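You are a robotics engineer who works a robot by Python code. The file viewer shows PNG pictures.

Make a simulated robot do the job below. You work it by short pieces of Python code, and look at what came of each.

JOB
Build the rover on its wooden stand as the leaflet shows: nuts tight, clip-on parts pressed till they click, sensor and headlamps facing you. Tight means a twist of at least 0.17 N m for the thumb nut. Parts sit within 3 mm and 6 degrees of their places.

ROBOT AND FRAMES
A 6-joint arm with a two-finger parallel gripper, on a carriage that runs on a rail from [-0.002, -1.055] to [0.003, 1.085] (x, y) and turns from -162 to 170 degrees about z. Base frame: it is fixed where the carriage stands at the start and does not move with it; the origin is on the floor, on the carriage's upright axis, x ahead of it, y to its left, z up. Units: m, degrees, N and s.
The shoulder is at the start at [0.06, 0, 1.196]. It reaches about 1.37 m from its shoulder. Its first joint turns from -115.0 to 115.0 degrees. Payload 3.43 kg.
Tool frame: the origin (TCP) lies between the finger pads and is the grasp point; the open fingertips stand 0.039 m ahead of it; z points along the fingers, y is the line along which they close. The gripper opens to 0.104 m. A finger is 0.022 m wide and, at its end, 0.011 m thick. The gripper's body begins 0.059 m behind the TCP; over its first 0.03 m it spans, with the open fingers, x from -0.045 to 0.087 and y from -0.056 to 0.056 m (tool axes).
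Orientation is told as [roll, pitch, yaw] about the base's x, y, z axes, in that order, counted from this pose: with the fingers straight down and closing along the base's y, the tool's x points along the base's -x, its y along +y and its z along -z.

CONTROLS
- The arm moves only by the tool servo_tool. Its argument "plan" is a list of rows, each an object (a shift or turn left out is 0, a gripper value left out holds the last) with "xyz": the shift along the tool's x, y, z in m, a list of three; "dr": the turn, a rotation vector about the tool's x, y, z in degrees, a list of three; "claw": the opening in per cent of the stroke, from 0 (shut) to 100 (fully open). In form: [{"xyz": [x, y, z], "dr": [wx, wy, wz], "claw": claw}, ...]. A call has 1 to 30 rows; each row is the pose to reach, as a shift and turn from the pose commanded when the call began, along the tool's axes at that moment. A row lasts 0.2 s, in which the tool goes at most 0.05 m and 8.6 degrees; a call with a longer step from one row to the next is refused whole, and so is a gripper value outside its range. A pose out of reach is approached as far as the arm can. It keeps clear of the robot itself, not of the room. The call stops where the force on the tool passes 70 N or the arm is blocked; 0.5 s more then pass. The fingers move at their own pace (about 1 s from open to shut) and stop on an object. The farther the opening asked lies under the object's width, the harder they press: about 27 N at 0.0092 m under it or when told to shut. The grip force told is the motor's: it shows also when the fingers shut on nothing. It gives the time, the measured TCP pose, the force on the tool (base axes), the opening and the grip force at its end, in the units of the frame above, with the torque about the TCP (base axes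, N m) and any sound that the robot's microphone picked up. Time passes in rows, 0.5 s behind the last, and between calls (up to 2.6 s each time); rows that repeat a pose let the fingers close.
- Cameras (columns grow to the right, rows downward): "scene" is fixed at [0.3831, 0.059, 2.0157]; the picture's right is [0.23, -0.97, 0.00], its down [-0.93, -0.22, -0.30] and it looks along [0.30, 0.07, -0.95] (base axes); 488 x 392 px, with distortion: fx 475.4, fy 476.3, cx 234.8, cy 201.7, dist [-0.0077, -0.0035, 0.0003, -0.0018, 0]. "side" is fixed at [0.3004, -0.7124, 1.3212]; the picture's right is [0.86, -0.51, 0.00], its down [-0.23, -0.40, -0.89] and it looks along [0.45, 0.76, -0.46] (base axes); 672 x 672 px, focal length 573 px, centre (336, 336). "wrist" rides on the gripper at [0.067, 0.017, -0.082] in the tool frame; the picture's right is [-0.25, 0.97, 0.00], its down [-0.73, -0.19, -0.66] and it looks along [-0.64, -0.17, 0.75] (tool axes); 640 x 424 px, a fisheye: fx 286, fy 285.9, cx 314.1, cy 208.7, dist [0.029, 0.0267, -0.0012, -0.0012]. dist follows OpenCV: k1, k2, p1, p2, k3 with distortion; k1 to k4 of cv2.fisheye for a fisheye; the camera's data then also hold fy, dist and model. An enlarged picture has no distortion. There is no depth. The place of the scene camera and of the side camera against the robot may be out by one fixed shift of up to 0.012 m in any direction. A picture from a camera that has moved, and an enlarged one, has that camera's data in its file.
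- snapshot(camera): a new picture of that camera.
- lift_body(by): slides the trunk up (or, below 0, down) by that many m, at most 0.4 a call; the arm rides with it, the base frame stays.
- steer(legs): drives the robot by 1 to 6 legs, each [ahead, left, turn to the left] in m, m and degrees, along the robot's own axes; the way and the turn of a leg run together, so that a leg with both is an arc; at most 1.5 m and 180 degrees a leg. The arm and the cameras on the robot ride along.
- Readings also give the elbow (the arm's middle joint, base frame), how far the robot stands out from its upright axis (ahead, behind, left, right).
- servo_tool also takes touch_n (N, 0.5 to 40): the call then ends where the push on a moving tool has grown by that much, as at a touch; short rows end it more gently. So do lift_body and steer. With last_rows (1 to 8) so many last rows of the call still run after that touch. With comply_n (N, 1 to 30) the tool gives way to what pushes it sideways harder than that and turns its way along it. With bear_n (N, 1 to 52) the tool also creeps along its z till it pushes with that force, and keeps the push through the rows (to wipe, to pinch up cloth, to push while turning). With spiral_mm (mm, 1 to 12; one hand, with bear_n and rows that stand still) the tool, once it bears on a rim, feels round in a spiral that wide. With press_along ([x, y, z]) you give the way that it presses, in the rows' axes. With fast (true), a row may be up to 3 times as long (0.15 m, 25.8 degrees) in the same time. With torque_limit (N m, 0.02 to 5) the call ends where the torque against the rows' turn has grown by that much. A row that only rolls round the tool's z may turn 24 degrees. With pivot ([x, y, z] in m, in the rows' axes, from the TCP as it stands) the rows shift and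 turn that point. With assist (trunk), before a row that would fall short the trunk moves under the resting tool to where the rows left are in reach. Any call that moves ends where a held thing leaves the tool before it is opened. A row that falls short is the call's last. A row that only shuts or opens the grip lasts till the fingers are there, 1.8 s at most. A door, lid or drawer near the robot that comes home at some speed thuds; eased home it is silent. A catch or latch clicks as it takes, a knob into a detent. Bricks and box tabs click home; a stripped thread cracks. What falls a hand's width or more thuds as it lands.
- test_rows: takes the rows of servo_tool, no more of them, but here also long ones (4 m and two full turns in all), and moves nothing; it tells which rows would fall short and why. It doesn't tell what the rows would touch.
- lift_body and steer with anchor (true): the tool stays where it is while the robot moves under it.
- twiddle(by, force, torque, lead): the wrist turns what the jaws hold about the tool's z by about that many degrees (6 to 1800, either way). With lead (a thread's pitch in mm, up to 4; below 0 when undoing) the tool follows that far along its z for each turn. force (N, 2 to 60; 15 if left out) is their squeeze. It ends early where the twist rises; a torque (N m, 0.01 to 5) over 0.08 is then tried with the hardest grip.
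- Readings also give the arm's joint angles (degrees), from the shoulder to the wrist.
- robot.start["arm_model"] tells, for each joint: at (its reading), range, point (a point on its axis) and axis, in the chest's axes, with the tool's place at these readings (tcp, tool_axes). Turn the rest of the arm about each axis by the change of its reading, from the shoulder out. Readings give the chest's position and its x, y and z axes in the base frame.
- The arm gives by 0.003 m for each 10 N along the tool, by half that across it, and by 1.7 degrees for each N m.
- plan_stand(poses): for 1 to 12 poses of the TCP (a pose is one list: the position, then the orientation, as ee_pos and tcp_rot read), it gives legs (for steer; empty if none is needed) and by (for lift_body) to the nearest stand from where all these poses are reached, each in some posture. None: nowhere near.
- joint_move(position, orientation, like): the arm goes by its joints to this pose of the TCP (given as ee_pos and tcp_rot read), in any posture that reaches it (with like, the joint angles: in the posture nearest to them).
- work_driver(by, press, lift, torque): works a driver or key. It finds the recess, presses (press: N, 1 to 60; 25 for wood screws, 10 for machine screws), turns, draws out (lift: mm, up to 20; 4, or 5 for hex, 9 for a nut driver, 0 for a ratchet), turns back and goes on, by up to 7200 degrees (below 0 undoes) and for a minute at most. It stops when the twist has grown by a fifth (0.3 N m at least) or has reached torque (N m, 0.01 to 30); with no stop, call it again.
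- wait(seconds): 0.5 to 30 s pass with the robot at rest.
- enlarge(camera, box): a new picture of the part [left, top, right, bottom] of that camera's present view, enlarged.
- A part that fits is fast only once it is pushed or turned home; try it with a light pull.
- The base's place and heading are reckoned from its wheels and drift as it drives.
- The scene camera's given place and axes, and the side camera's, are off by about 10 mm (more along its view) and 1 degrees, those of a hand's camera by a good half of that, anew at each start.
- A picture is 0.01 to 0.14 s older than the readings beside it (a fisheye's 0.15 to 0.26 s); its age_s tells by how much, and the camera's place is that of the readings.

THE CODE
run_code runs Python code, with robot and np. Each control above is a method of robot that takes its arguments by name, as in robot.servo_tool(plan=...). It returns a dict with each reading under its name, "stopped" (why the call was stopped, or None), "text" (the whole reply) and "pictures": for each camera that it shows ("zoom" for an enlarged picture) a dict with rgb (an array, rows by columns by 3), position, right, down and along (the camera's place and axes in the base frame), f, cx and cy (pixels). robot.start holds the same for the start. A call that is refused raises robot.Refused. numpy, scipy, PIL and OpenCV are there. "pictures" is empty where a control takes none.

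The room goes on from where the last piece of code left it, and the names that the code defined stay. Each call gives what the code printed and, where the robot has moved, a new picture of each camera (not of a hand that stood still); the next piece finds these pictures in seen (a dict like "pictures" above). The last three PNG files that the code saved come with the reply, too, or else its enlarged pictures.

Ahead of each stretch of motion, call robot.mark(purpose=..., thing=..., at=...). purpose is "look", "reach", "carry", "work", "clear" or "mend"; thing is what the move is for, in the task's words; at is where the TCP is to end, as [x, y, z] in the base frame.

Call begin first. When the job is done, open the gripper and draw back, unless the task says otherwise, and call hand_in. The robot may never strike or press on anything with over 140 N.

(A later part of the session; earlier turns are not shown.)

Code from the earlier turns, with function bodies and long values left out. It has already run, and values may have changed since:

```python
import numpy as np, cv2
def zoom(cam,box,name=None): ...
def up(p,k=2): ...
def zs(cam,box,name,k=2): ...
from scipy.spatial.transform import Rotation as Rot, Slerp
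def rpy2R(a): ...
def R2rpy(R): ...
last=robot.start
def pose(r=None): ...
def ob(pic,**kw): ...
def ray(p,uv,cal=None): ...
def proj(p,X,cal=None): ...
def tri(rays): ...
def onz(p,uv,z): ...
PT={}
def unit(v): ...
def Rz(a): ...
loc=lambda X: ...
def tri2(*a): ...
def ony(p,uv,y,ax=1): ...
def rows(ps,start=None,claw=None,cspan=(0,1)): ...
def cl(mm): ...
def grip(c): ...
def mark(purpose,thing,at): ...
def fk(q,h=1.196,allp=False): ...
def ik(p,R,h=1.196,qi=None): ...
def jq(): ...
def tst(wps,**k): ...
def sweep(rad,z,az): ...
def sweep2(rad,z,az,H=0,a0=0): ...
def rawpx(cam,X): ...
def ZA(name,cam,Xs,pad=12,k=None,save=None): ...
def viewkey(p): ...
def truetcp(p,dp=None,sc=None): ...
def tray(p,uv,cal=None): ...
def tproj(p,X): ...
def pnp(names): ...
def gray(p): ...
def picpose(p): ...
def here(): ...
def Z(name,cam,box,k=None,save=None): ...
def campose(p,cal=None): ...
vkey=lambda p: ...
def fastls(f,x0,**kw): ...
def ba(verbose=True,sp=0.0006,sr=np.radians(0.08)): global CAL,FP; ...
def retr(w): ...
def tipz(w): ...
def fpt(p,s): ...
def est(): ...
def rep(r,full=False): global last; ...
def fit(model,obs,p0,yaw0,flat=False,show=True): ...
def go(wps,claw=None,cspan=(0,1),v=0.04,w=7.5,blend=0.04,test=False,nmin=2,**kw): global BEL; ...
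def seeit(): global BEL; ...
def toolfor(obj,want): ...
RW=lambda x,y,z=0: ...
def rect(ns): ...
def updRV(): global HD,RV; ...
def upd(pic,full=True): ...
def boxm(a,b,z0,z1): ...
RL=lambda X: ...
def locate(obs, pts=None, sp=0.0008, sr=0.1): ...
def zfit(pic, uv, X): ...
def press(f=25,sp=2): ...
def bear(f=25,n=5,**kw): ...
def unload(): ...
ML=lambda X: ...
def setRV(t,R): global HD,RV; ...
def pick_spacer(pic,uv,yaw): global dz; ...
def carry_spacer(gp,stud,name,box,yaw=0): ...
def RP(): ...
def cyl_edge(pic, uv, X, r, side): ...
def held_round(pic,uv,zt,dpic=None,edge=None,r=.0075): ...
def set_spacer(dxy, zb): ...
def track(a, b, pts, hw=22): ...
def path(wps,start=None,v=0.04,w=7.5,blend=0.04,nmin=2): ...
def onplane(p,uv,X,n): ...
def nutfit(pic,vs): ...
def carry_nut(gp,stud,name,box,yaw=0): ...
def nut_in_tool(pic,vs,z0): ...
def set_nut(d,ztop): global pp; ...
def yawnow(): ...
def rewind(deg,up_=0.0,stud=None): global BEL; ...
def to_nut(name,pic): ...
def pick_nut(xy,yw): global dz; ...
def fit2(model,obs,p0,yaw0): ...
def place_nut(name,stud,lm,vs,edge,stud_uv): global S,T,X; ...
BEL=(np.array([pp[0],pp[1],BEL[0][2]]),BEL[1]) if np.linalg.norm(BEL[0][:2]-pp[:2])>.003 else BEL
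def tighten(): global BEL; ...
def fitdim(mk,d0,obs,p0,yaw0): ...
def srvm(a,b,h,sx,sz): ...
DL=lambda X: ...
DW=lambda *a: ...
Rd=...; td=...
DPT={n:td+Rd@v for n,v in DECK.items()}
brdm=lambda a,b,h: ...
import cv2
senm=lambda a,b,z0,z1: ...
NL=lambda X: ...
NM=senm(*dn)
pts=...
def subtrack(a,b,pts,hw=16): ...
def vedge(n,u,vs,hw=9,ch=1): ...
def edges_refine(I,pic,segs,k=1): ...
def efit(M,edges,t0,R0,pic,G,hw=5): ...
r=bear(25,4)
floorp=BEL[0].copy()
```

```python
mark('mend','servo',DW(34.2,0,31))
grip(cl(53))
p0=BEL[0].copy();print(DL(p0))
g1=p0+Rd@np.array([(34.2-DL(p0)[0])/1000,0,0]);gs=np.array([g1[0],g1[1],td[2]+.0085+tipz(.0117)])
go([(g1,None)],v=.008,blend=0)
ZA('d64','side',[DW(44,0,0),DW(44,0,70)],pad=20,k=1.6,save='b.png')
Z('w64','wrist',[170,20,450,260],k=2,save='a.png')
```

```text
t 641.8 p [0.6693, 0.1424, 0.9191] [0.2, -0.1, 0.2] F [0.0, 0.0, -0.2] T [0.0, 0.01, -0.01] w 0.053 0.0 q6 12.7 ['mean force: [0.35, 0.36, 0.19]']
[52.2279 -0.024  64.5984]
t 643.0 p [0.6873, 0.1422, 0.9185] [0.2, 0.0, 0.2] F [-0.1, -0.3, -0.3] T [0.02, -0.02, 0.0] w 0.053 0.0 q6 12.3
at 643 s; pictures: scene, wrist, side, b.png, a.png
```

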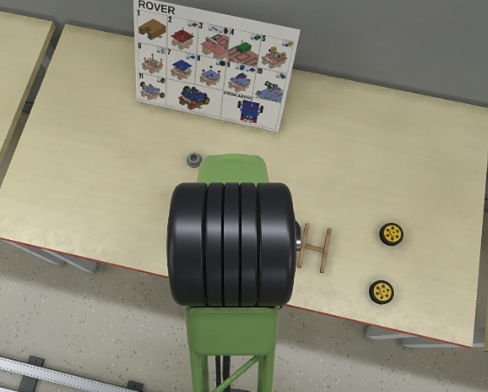

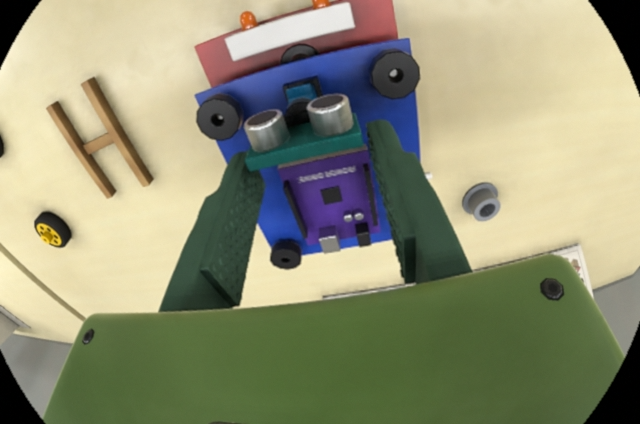

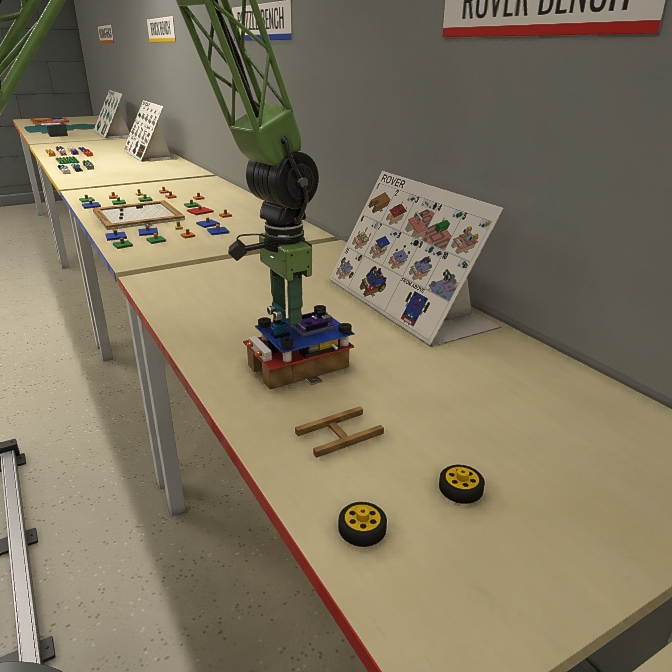

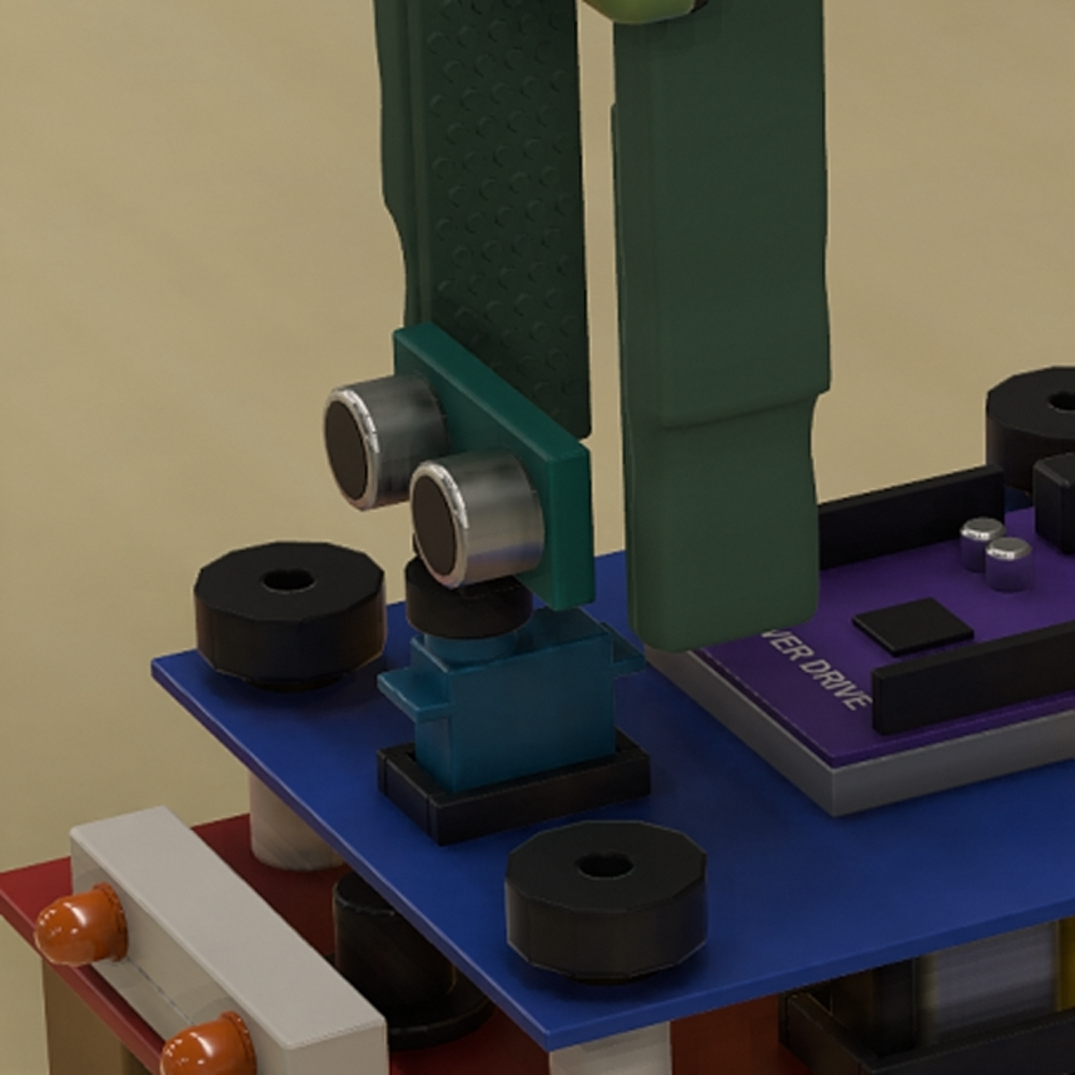

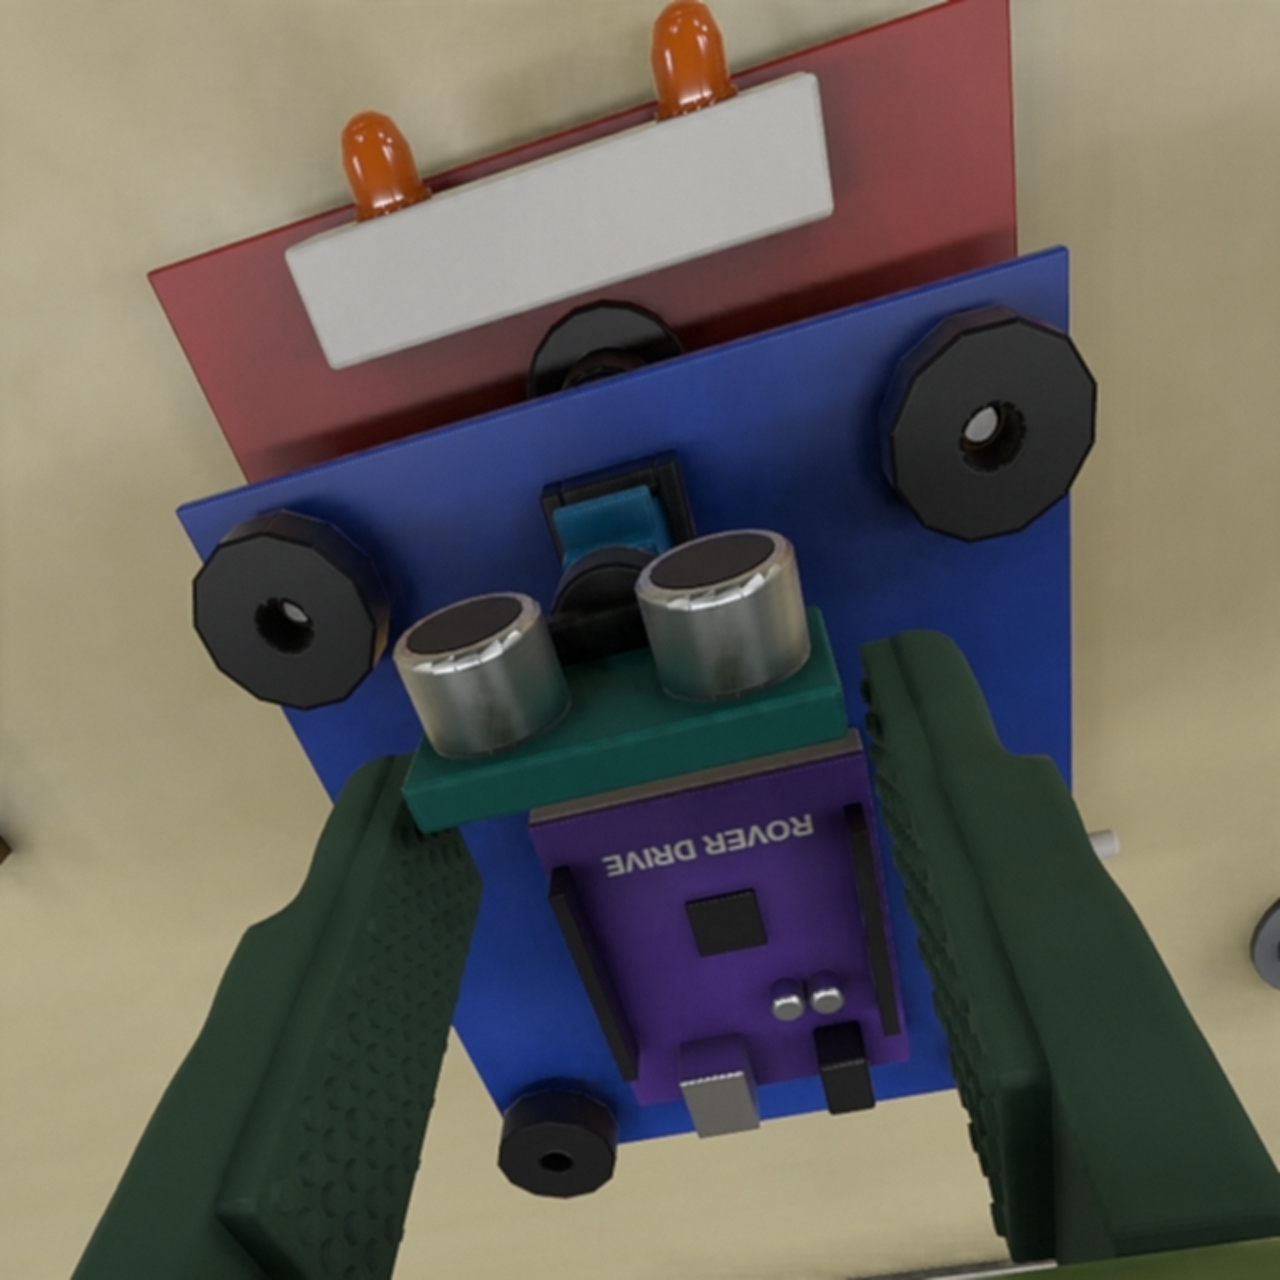

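```python
locate({'w64':{'rc1':(148,276),'bc3':(177,511),'bc4':(1068,252),'rs2':(981,424)}},{**RP(),**DPT})
ob_={'d64':{'xR':(347,450),'xL':(434,526),'tFR':(394,332),'tBR':(430,322),'tBL':(589,446),'tFL':(551,458),'bBL':(596,601),'bFL':(556,612)},'w64':{'xL':(464,625),'xR':(711,561),'tFL':(402,792),'tBL':(422,832),'tBR':(847,735),'tFR':(839,686),'bFR':(819,606)}}
t2,R2=fit(NM,ob_,DW(51,0,27),180)
hub=t2+R2@NM['hub'];print(DL(hub),np.degrees(Rot.from_matrix(Rd.T@R2).as_rotvec()),DL(BEL[0]))
gs=DW(34.2,DL(hub)[1],8.7+tipz(.0117)*1000)
go([(gs+[0,0,.02],[0,0,.2]),(gs,None)],v=.008,blend=.004,claw=cl(20),cspan=(0,.9),touch_n=4)
if not last['stopped']:
    grip(cl(0))
    mark('work','servo',gs)
    r=bear(9,5);print(r.get('heard'))
ZA('d65','side',[DW(54,0,0),DW(54,0,70)],pad=20,k=1.6,save='b.png')
for o in subtrack('d54','d65',pts[:6]):print(o)
```

```text
dp [-1.52 -0.39 -0.35 -0.04  0.07  0.04] [('bc3', [4.0, 3.0])]
fit [  0.6717   0.1435   0.8816 180.3942   0.1158   0.1936] rms 1.6 []
[54.2764  0.5023 27.3258] [0.1155 0.1938 0.1795] [35.8414  0.9205 63.995 ]
t 644.9 p [0.6899, 0.142, 0.8861] [0.2, -0.1, 0.2] F [-0.5, 0.2, -1.2] T [-0.06, 0.04, 0.0] w 0.0201 0.1 q6 12.3 
t 645.4 p [0.6899, 0.142, 0.8861] [0.2, -0.1, 0.2] F [-0.1, 0.3, 0.8] T [-0.02, 0.01, 0.03] w 0.012 26.4 q6 12.3 ['mean force: [-0.04, -0.44, -0.13]']
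t 646.6 p [0.69, 0.142, 0.8859] [0.0, 0.1, 0.2] F [-0.2, -0.6, 8.4] T [-0.02, 0.14, 0.02] w 0.012 27.7 q6 12.3 ['mean force: [0.38, 0.3, 8.51]', 'heard: snap']
snap
(447, 662, 1.8, 0.72, 0.95)
(484, 700, 2.34, 0.69, 0.93)
(520, 690, 3.24, 1.22, 0.8)
(524, 775, 3.05, -0.89, 0.97)
(683, 740, 10.0, 9.02, 0.39)
(485, 735, 1.38, -0.07, 0.98)
at 647 s; pictures: scene, wrist, side, b.png
```

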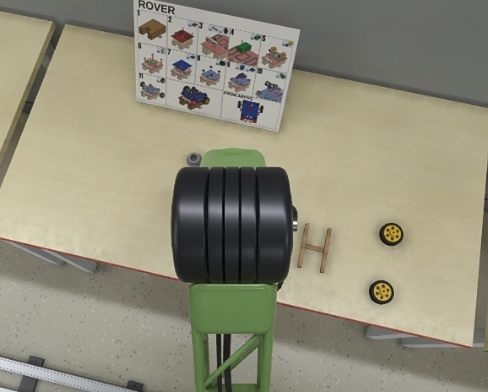

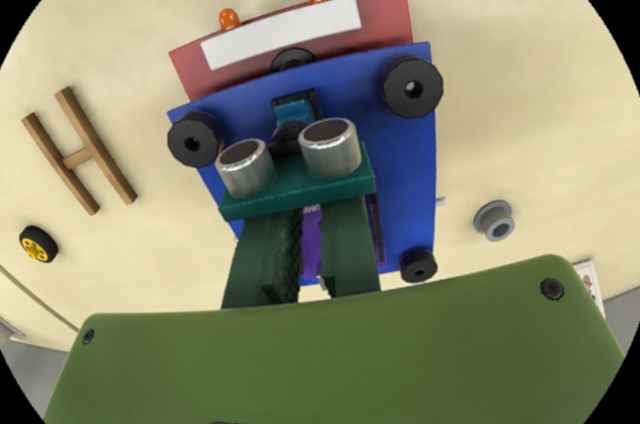

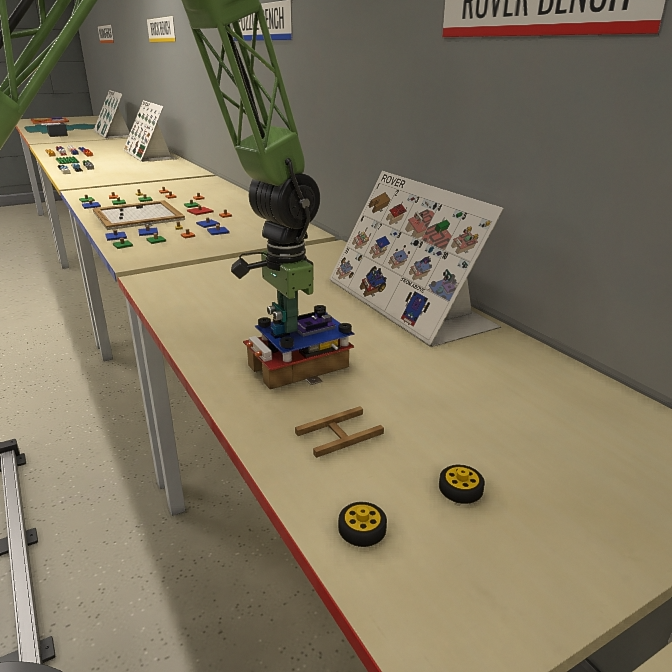

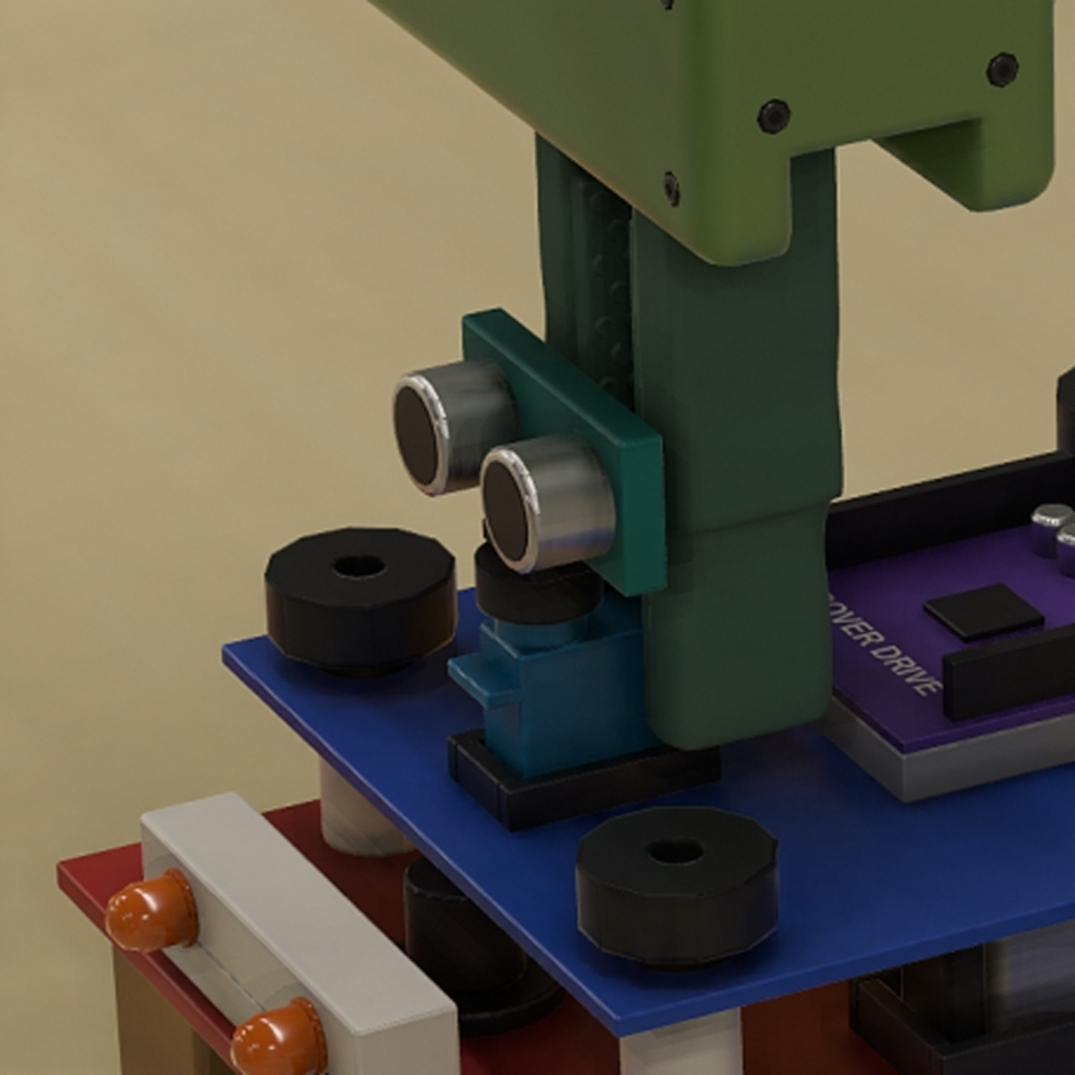

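```python
mark('clear','servo',BEL[0])
r=bear(2.5,4);print(r.get('heard'))
r=grip(cl(18));print(r.get('heard'))
ZA('dW2','side',[PT['wh2']-[0,0,.015]],pad=34,k=1.6,save='a.png')
ZA('dW1','side',[PT['wh1']-[0,0,.015]],pad=36,k=1.6,save='b.png')
ZA('sW','scene',[PT['wh1'],PT['wh2']],pad=20,k=2.4,save='c.png')
print(robot.start['arm_model'])
```

```text
t 647.6 p [0.6897, 0.142, 0.8862] [0.0, 0.0, 0.2] F [0.1, 0.6, 3.5] T [-0.02, 0.05, 0.02] w 0.012 27.4 q6 12.3 ['mean force: [-0.35, 0.31, 4.08]']
None
t 648.2 p [0.6907, 0.1426, 0.8854] [0.0, 0.0, 0.2] F [-0.1, -0.5, -0.3] T [0.0, -0.01, -0.02] w 0.018 0.1 q6 12.3 ['mean force: [-0.04, -0.17, 1.08]']
None
{'at': [7.58, -0.41, 0.0, 146.68, -0.14, 34.0, -0.45], 'range': [[-112.0, 112.0], [-18.0, 155.0], [0.0, 0.0], [2.0, 147.0], [-164.0, 164.0], [-115.0, 115.0], [-172.0, 172.0]], 'point': [[0.06, 0.0, -0.1], [0.06, 0.0, 0.0], [0.0585, 0.0002, 0.207], [0.1011, -0.0055, 0.6903], [0.2204, -0.0213, 0.5937], [0.3926, -0.0442, 0.3335], [0.3922, -0.0443, 0.2635]], 'axis': [[0.0, 0.0, -1.0], [0.1319, 0.9913, 0.0], [0.0, 0.0, 0.0], [0.1319, 0.9913, 0.0], [0.5504, -0.0732, -0.8317], [0.1299, 0.9915, -0.0014], [-0.0049, -0.0007, -1.0]], 'slides': [False, False, False, False, False, False, False], 'tcp': [0.3915, -0.0444, 0.119], 'tool_axes': [[-0.9925, 0.1221, 0.0048], [0.1221, 0.9925, -0.0013], [-0.0049, -0.0007, -1.0]]}
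at 648 s; pictures: scene, wrist, side, a.png, b.png, c.png
```

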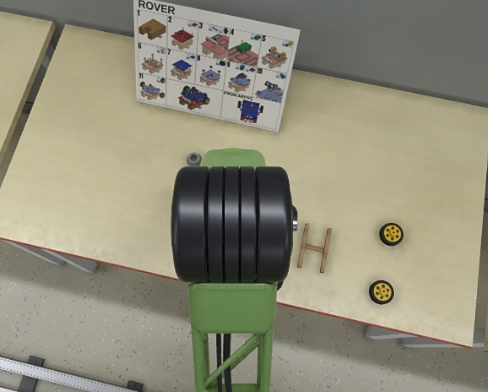

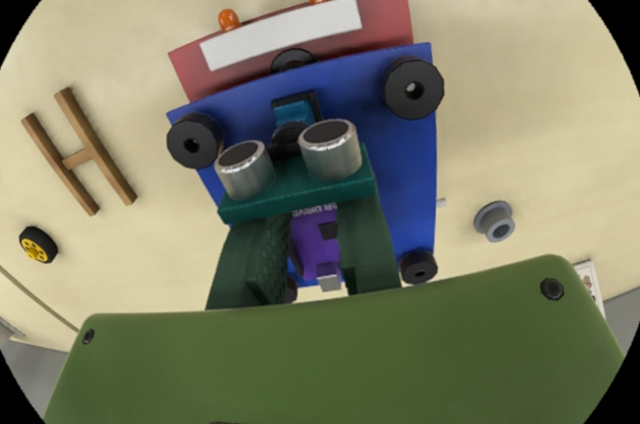

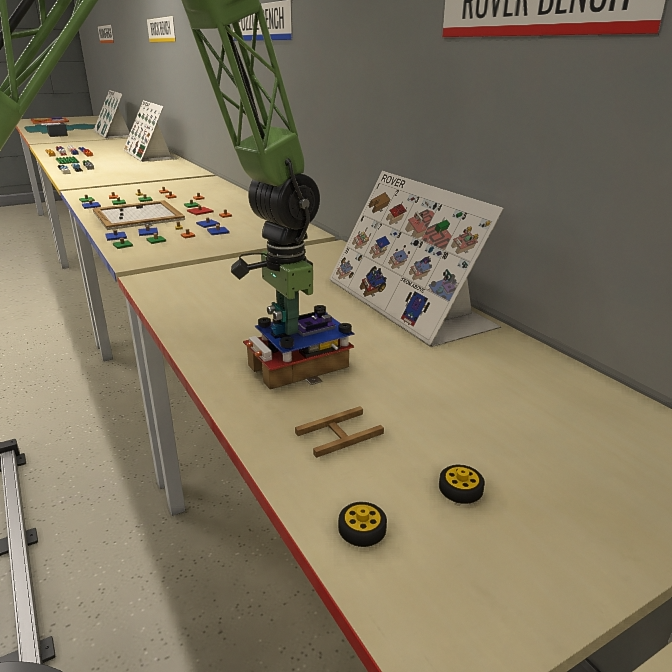

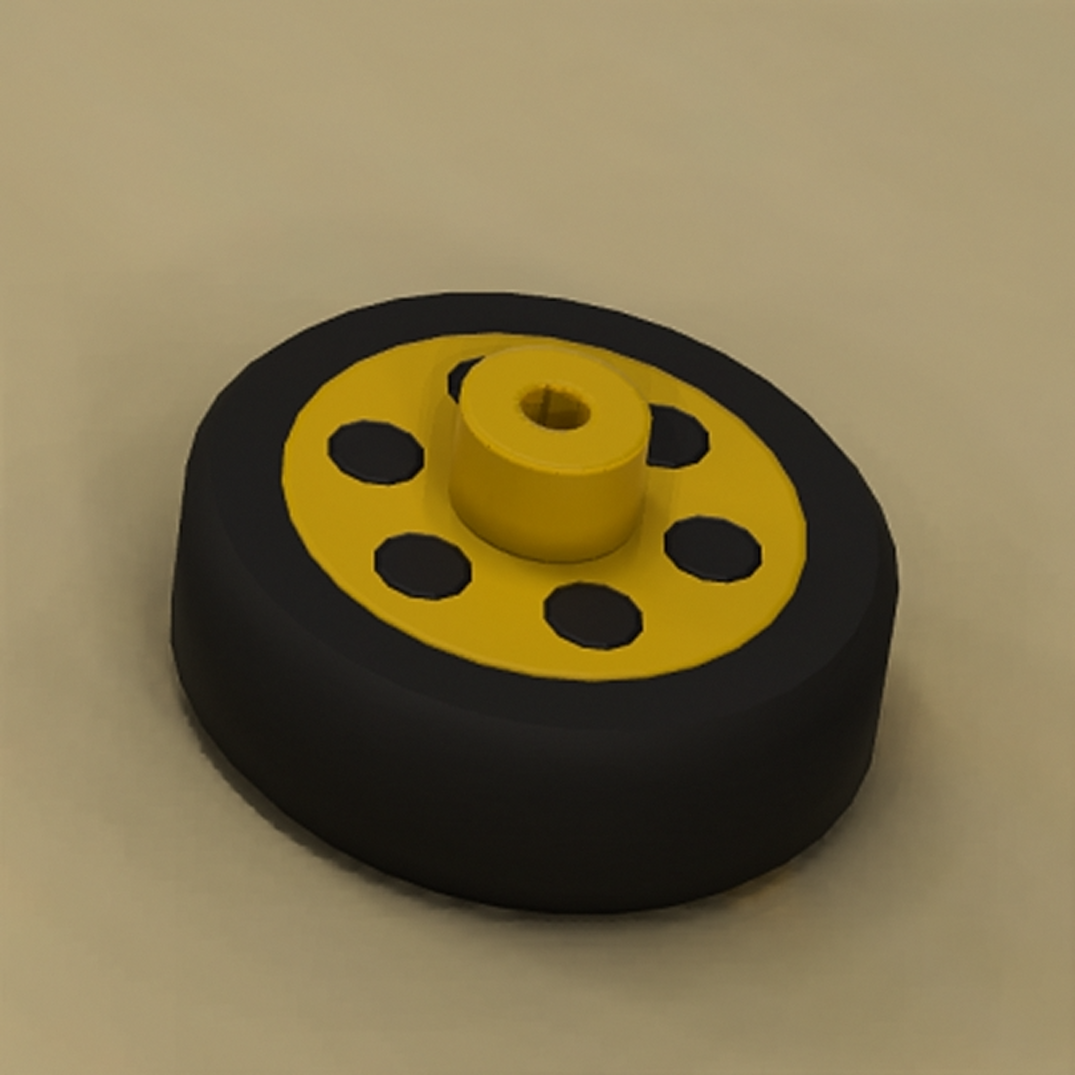

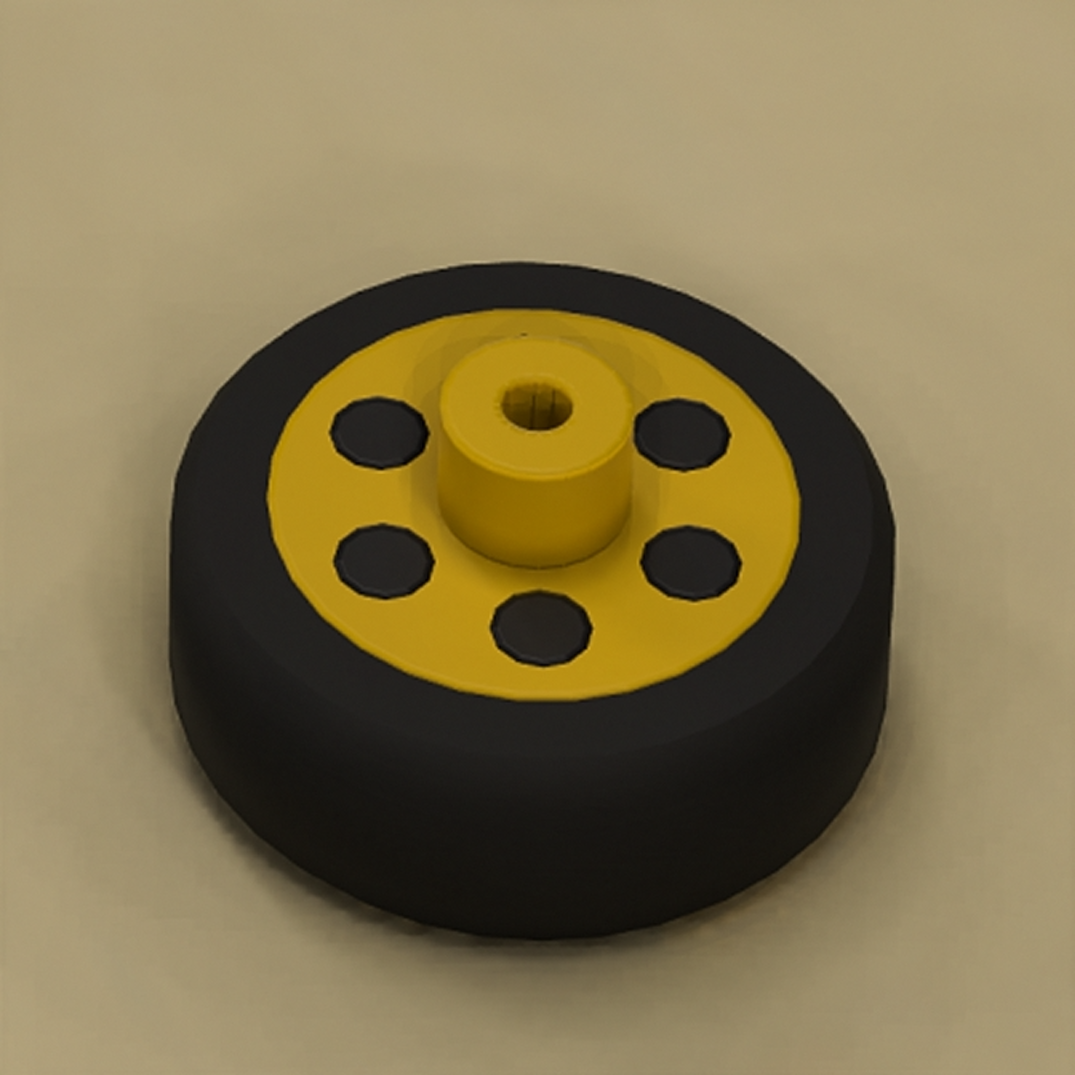

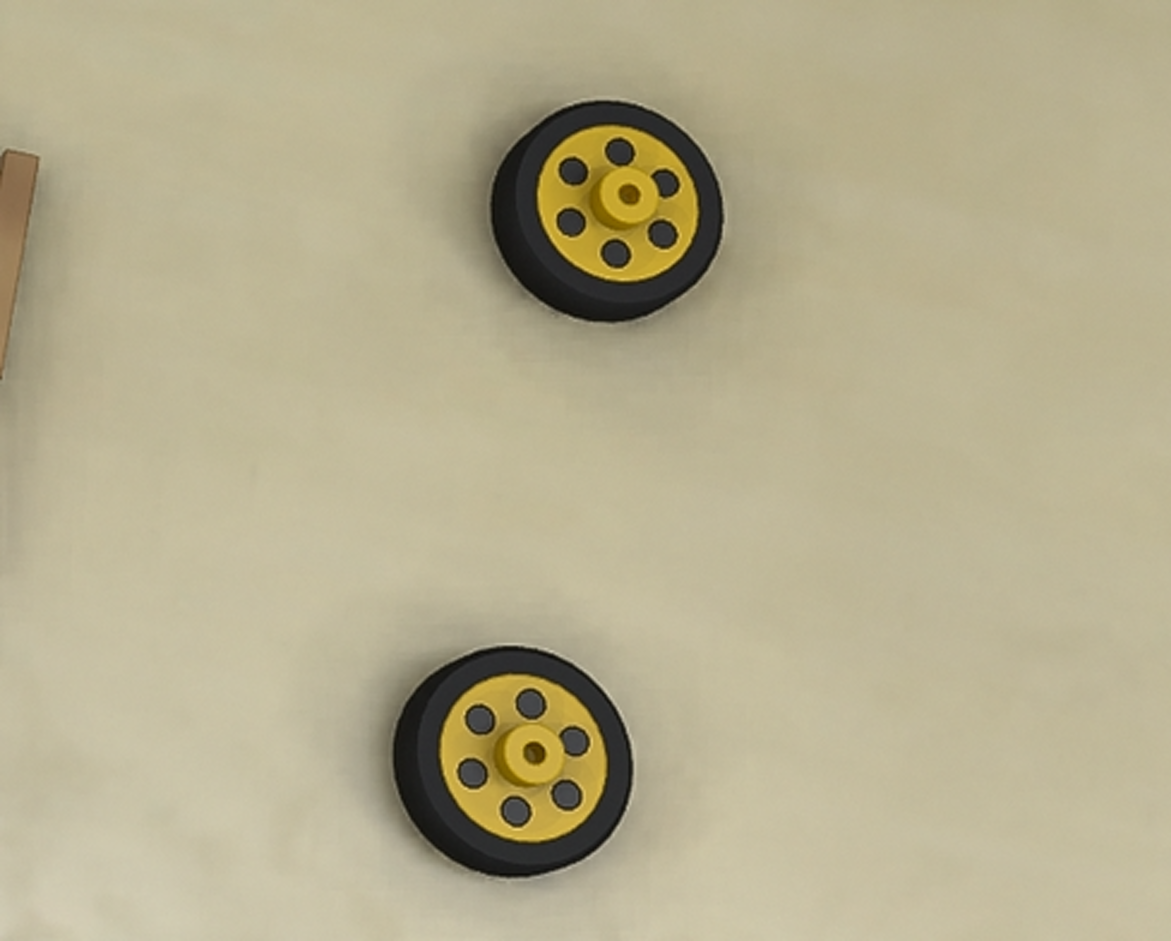

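```python
def whm(rd,zd,zh):
    M={f'd{i}':np.array([rd*np.cos(i*np.pi/3),rd*np.sin(i*np.pi/3),zd])/1000 for i in range(6)};M['h']=np.array([0,0,zh])/1000;return M
def auto_dots(pic,uvs,t,R,M):
    out={}
    for uv in uvs:
        n=min((n for n in M if n[0]=='d'),key=lambda n:np.linalg.norm(proj(pic,t+R@M[n])-uv));out[n]=uv
    return out
WH={}
for nm,pd,hs,ds_,hd,dd in [('wh2','dW2',(629,194),[(619,151),(573,171),(571,222),(615,254),(662,235)],(553,406),[(376,453),(423,566),(593,615),(713,549)]),('wh1','dW1',(534,753),[(530,704),(480,719),(472,773),(516,811),(566,795),(574,741)],(537,405),[(380,432),(383,561),(541,628),(691,563),(683,435)])]:
    c=PT[nm].copy();c[2]=.78;X=onz('sW',ds_[0],.8005)-c;y0=np.degrees(np.arctan2(X[1],X[0]));M=whm(16,20.5,31)
    O={'sW':{**auto_dots('sW',ds_,c,Rz(y0),M),'h':hs},pd:{**auto_dots(pd,dd,c,Rz(y0),M),'h':hd}}
    t,R,d=fitdim(whm,[16,20.5,31],O,c,y0);WH[nm]=(t,R,d)
t=WH['wh1'][0]
for uv in [(170,590),(894,560)]: 
    C,dv=ray('dW1',uv);n=unit(np.cross(dv,[0,0,1]));print('R',abs((C-t)@n)*1000)
for uv in [(440,450),(633,450)]: 
    C,dv=ray('dW1',uv);n=unit(np.cross(dv,[0,0,1]));print('Rhub',abs((C-t)@n)*1000)
for uv,z in [((500,405),.811),((574,406),.811),((267,500),.8005),((801,510),.8005),((535,262),.80),((535,755),.80),((540,940),.78),((540,940),.782)]:print(uv,np.linalg.norm((onz('dW1',uv,z)-t)[:2])*1000)
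H=cv2.getPerspectiveTransform(np.float32([(411,560),(585,597),(384,747),(551,783)]),np.float32([(-58.6,-47.1),(-58.6,47.1),(58.6,-47.1),(58.6,47.1)]))
print(cv2.perspectiveTransform(np.float32([[(331,547),(366,552),(350,648),(316,641),(362,592),(378,617),(631,611),(666,618),(650,713),(615,705),(604,644),(621,647)]]),H)[0].round(1))
ZA('dSh','side',[RW(-40,66,11.5)],pad=16,k=1.4,save='a.png')
Z('wSh','wrist',[390,140,510,260],k=1.4,save='b.png')
ZA('dHand','side',[BEL[0]-[0,0,.03],BEL[0]+[0,0,.25]],pad=30,k=1.6,save='c.png')
```

```text
fitdim [ 0.7467 -0.268   5.1868 14.5225 20.0594 30.2649] rms 0.7 []
fitdim [ 0.5903 -0.2625 -0.5985 14.5657 20.1015 30.169 ] rms 0.6 []
R 29.984043270629016
R 29.917185807119214
Rhub 7.838891757897209
Rhub 8.037451800920348
(500, 405) 3.200604081020014
(574, 406) 3.131758048737134
(267, 500) 22.082696347451826
(801, 510) 22.071142811733026
(535, 262) 27.69105601813752
(535, 755) 28.04148808366571
(540, 940) 28.26923921150538
(540, 940) 30.14434296822073
[[-56.3 -90.3]
 [-57.7 -71.4]
 [  1.7 -73.1]
 [  1.8 -92. ]
 [-33.6 -70.7]
 [-20.7 -60.3]
 [-56.1  72.3]
 [-56.4  91.2]
 [  2.1  92.8]
 [  1.8  73.5]
 [-33.4  61.6]
 [-33.7  70.8]]
at 648 s; pictures: a.png, b.png, c.png
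```

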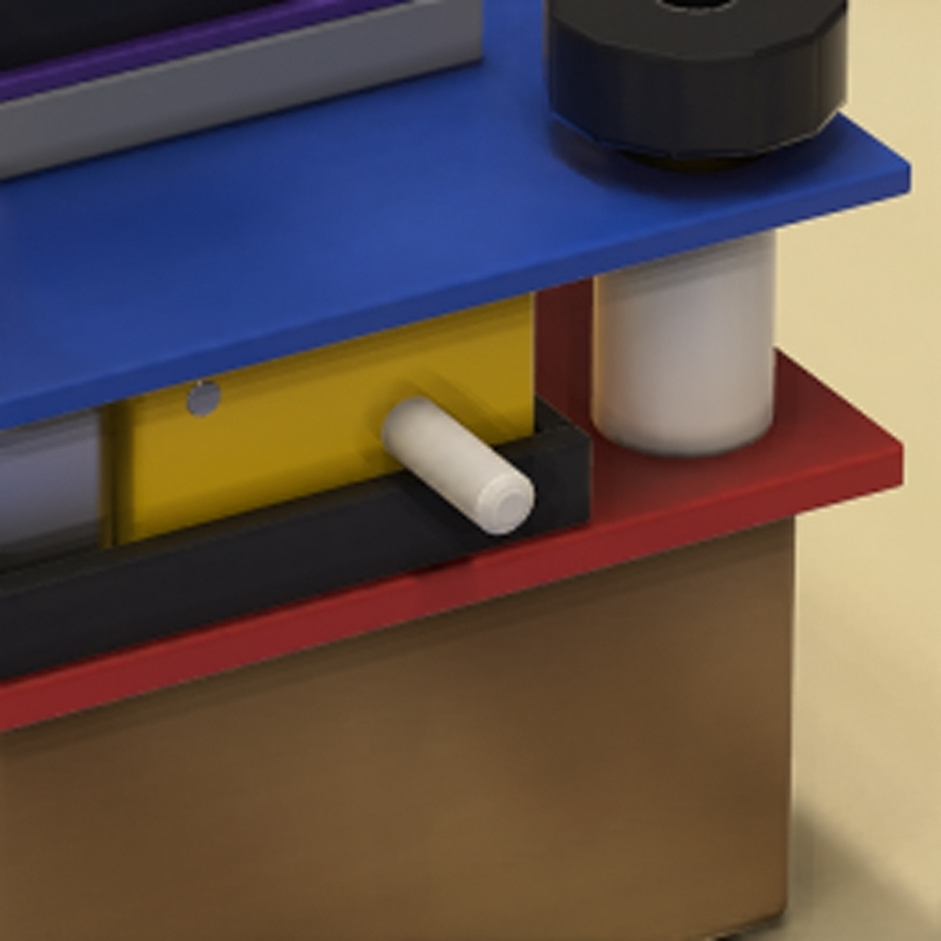

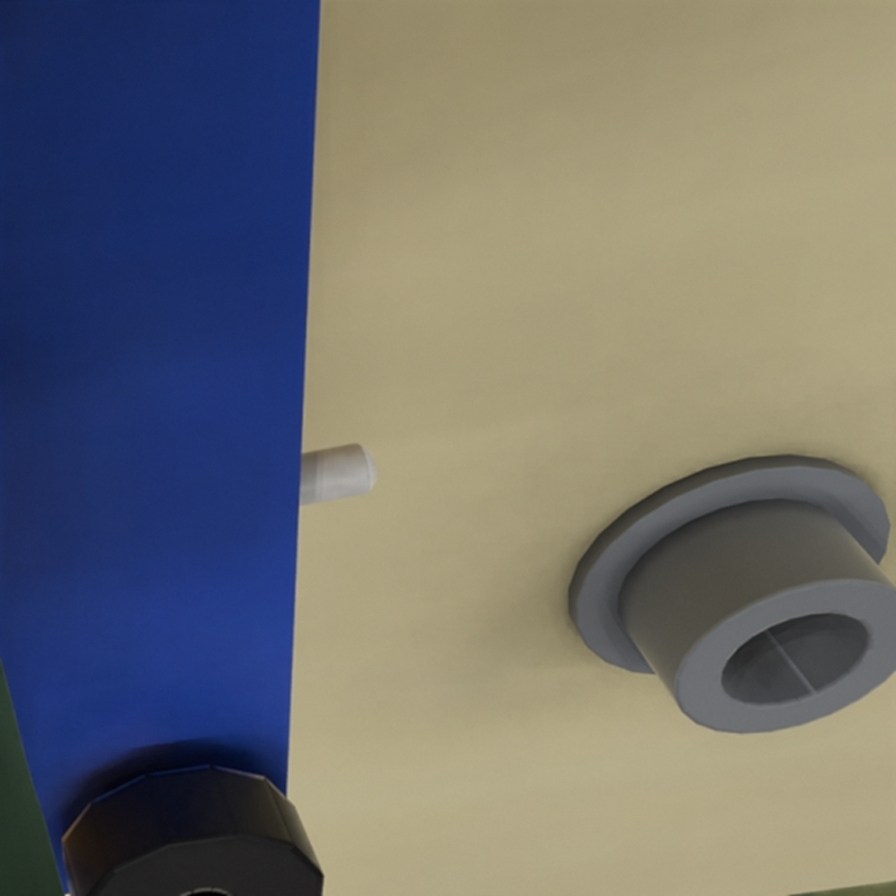

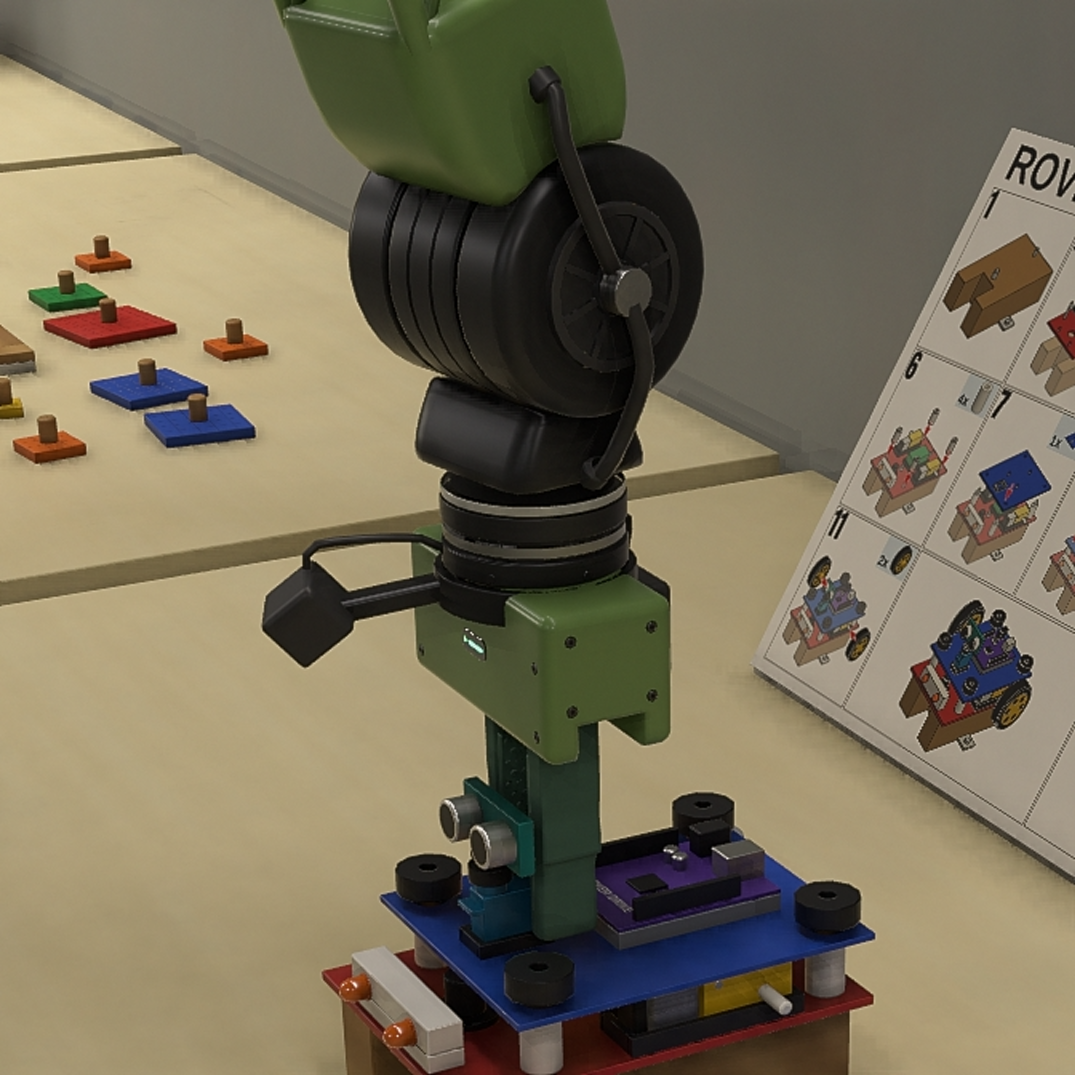

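```python
def RU(u,tau):
    u=np.radians(u);tau=np.radians(tau);U=np.array([np.cos(u),np.sin(u),0]);k=np.array([0,0,1.])
    z=np.sin(tau)*U-np.cos(tau)*k;x=np.cos(tau)*U+np.sin(tau)*k;return np.stack([x,np.cross(z,x),z],1)
def boxpts(x,y,z,n=5): return np.array([(a,b,c) for a in np.linspace(*x,n) for b in np.linspace(*y,n) for c in np.linspace(*z,n)])/1000
def handpts(w):
    tz=tipz(w)*1000;h=w*500
    return {'fing':np.vstack([boxpts((-11,11),(s*h,s*(h+11)),(tz-27,tz)) for s in(1,-1)]+[boxpts((-11,11),(s*h,s*(h+16)),(-59,tz-27)) for s in(1,-1)]),
     'body':np.vstack([boxpts((-45,27),(-56,56),(-110,-59))]),'cam':boxpts((45,95),(-5,40),(-115,-62)),'wrist':np.vstack([boxpts((-48,48),(-48,48),(-165,-110)),boxpts((-65,65),(-65,65),(-275,-160))])}
OBST={'table':([.51,-.55,.7],[1.19,.7,.78]),'rover':([.612,.072,.78],[.795,.216,.876]),'sensor':([.655,.12,.85],[.69,.168,.911]),'H':([.58,-.135,.78],[.74,-.03,.792]),'leaf':([.955,.06,.78],[1.15,.55,1.05]),'ring':([.815,.265,.78],[.865,.315,.805]),'wh1':([.56,-.293,.78],[.621,-.232,.811]),'wh2':([.716,-.298,.78],[.777,-.238,.811])}
def check(wps,start,w,qi,skip=(),held=None,**k):
    ps=path(wps,start=start,**k);H=handpts(w);best={};Q=[]
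    if held is not None:H['held']=held
    for p,R in ps:
        qi,c=ik(p,R,h=1.1955,qi=qi);Q.append(qi)
        for n,P in H.items():
            W=p+P@R.T
            for o,(lo,hi) in OBST.items():
                if o in skip:continue
                d=np.maximum(np.array(lo)-W,W-np.array(hi));s=np.where((d<0).all(1),d.max(1),np.linalg.norm(np.maximum(d,0),axis=1)).min()
                best[n,o]=min(best.get((n,o),9),s)
    Q=np.array(Q);print(len(ps),'rows; q min',Q.min(0).round(),'max',Q.max(0).round(),'step',np.abs(np.diff(Q,axis=0)).max(0).round(),'end',Q[-1].round());print('  ',{k:round(v*1000) for k,v in best.items() if v<.03})
    return ps[-1],qi
def pickpose(c,u,tau=55):
    R=RU(u,tau);return np.array([c[0],c[1],.78+.0155])-R[:,2]*(tipz(.06)-.007),R
def wheel_in_tool(c,pose):
    p,R=pose;return R.T@(np.array([c[0],c[1],.79])-p),R.T@np.array([0,0,1.])   # tyre centre, hub direction
def wheelpts(c,a):
    e1=unit(np.cross(a,[0,1.,0]));e2=np.cross(a,e1);A=np.linspace(0,2*np.pi,24)
    return np.vstack([c+a*s+r*(np.outer(np.cos(A),e1)+np.outer(np.sin(A),e2)) for s,r in((-.01,.03),(.01,.03),(.02,.008))])
qn=np.array([last['joint angles'][i] for i in(0,1,3,4,5,6)])
c2=WH['wh2'][0];PK=pickpose(c2,235);cw,aw=wheel_in_tool(c2,PK)
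pre=PK[0]-PK[1][:,2]*.035+[0,0,.008]
W1=[(BEL[0]+[.003,0,.042],None),(pre+[0.01,.05,.06],RU(225,45)),(pre,PK[1])]
st,q=check(W1,BEL,.072,qn,blend=.03)
st,q=check([PK],st,.072,q,skip=['wh2'])
SD=np.array([.85,-.04,.81]);Rs_=RU(270,-35);SP_=(SD-Rs_@cw,Rs_)
W2=[(PK[0]+[0,0,.03],None),(SP_[0]+[0,-.02,.045],RU(268,-28)),(SP_[0]+[0,0,.006],Rs_)]
st,q=check(W2,st,.06,q,skip=['wh2'],held=wheelpts(cw,aw),blend=.02)
Rg=RU(270,0);GP=(SD-Rg[:,2]*(tipz(.06)-.008),Rg)
st,q=check([GP],st,.068,q,skip=['wh2'])
cg=np.array([0,0,tipz(.06)-.008]);tgt=RW(-40,-98,11.5)
W3=[(GP[0]+[0,0.02,.115],None),(tgt+[0,0.003,.11],None),(tgt-Rg@cg,None)]
st,q=check(W3,st,.06,q,skip=['wh2'],held=wheelpts(cg,np.array([1.,0,0])),blend=.03)
print(robot.test_rows(plan=rows([(BEL[0]+[0,0,.06],BEL[1]),(tgt+[0,0.003,.11],Rg),(tgt-Rg@cg,Rg),(tgt-Rg@cg+[0,.01,0],Rg),(tgt-Rg@cg+[0,.02,0],Rg)],start=BEL))['text'])
print(robot.test_rows(plan=rows([W1[0][:1]+(BEL[1],),W1[1],W1[2],PK,W2[1],SP_,GP],start=BEL))['text'])
```

```text
16 rows; q min [-13.  51.  96. -54.   2. -16.] max [  6.  69. 124.   1.  63.  12.] step [3. 3. 3. 7. 7. 4.] end [  6.  69.  96. -54.  63. -14.]
   {('fing', 'table'): 29, ('fing', 'rover'): -11, ('fing', 'sensor'): -4, ('fing', 'wh2'): 11}
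4 rows; q min [  6.  70.  97. -56.  61. -13.] max [  8.  71.  97. -54.  62. -12.] step [1. 1. 0. 1. 1. 1.] end [  8.  71.  97. -56.  61. -12.]
   {('fing', 'table'): 1, ('body', 'table'): 26}
18 rows; q min [   8.   60.   98.  -56.   22. -157.] max [ 13.  70. 104.  59.  61. -12.] step [ 1.  2.  1. 17.  6. 19.] end [  13.   65.  100.   59.   41. -157.]
   {('fing', 'table'): 15, ('held', 'table'): 6}
8 rows; q min [   3.   62.  100.   -0.   15. -156.] max [ 12.  65. 104.  58.  39. -93.] step [ 2.  1.  1. 16.  6. 17.] end [  3.  62. 104.  -0.  15. -93.]
   {('fing', 'table'): 20}
16 rows; q min [-19.  51. 104.  -0.   9. -93.] max [  3.  61. 114.  -0.  21. -71.] step [3. 3. 2. 0. 3. 3.] end [-19.  58. 113.  -0.   9. -71.]
   {('fing', 'rover'): 15, ('cam', 'sensor'): 23, ('held', 'table'): 13, ('held', 'rover'): 6}
every row is in reach
every row is in reach
at 648 s; pictures: scene, wrist, side
```

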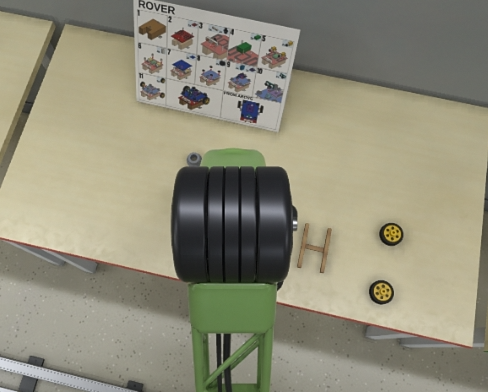

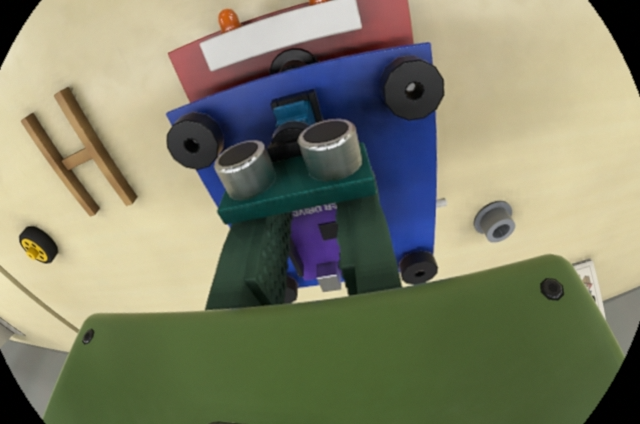

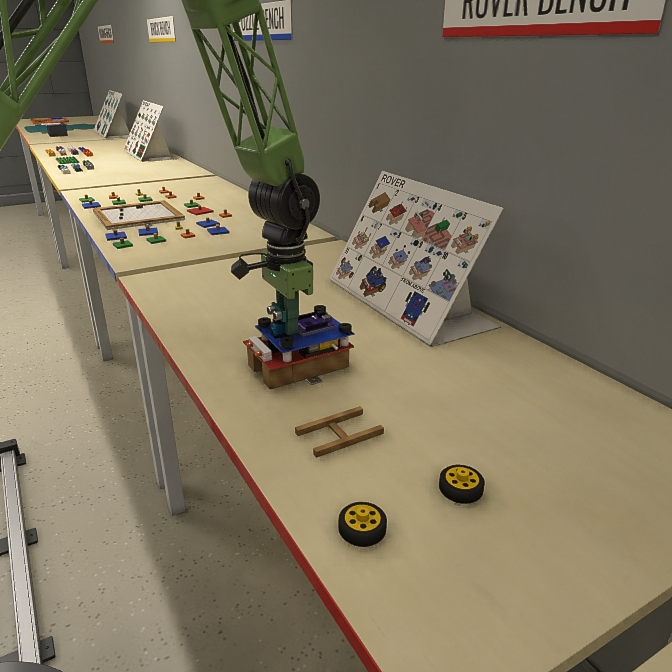

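```python
mark('clear','servo',BEL[0]+[0,0,.05]); mark('reach','wheel',PK[0])
W1=[(BEL[0]+[.005,0,.055],None),(pre+[0.01,.05,.06],RU(225,45)),(pre,PK[1])]
go(W1,blend=.018,claw=cl(73),cspan=(.35,.95))
Z('w66','wrist',[200,20,430,230],k=1.8,save='a.png')
ZA('d66','side',[RW(80,-60,0),RW(80,60,0),RW(-85,60,0),RW(-85,-60,40),RW(40,0,85)],pad=8,k=1.6,save='b.png')
ZA('d66w','side',[c2+[0,0,.02]],pad=55,k=1.4,save='c.png')
```

```text
t 651.6 p [0.7748, -0.2287, 0.8358] [-0.1, 55.0, 54.9] F [0.5, 0.2, -0.2] T [0.0, 0.0, -0.02] w 0.0734 0.0 q6 -22.6
at 652 s; pictures: scene, wrist, side, a.png, b.png, c.png
```

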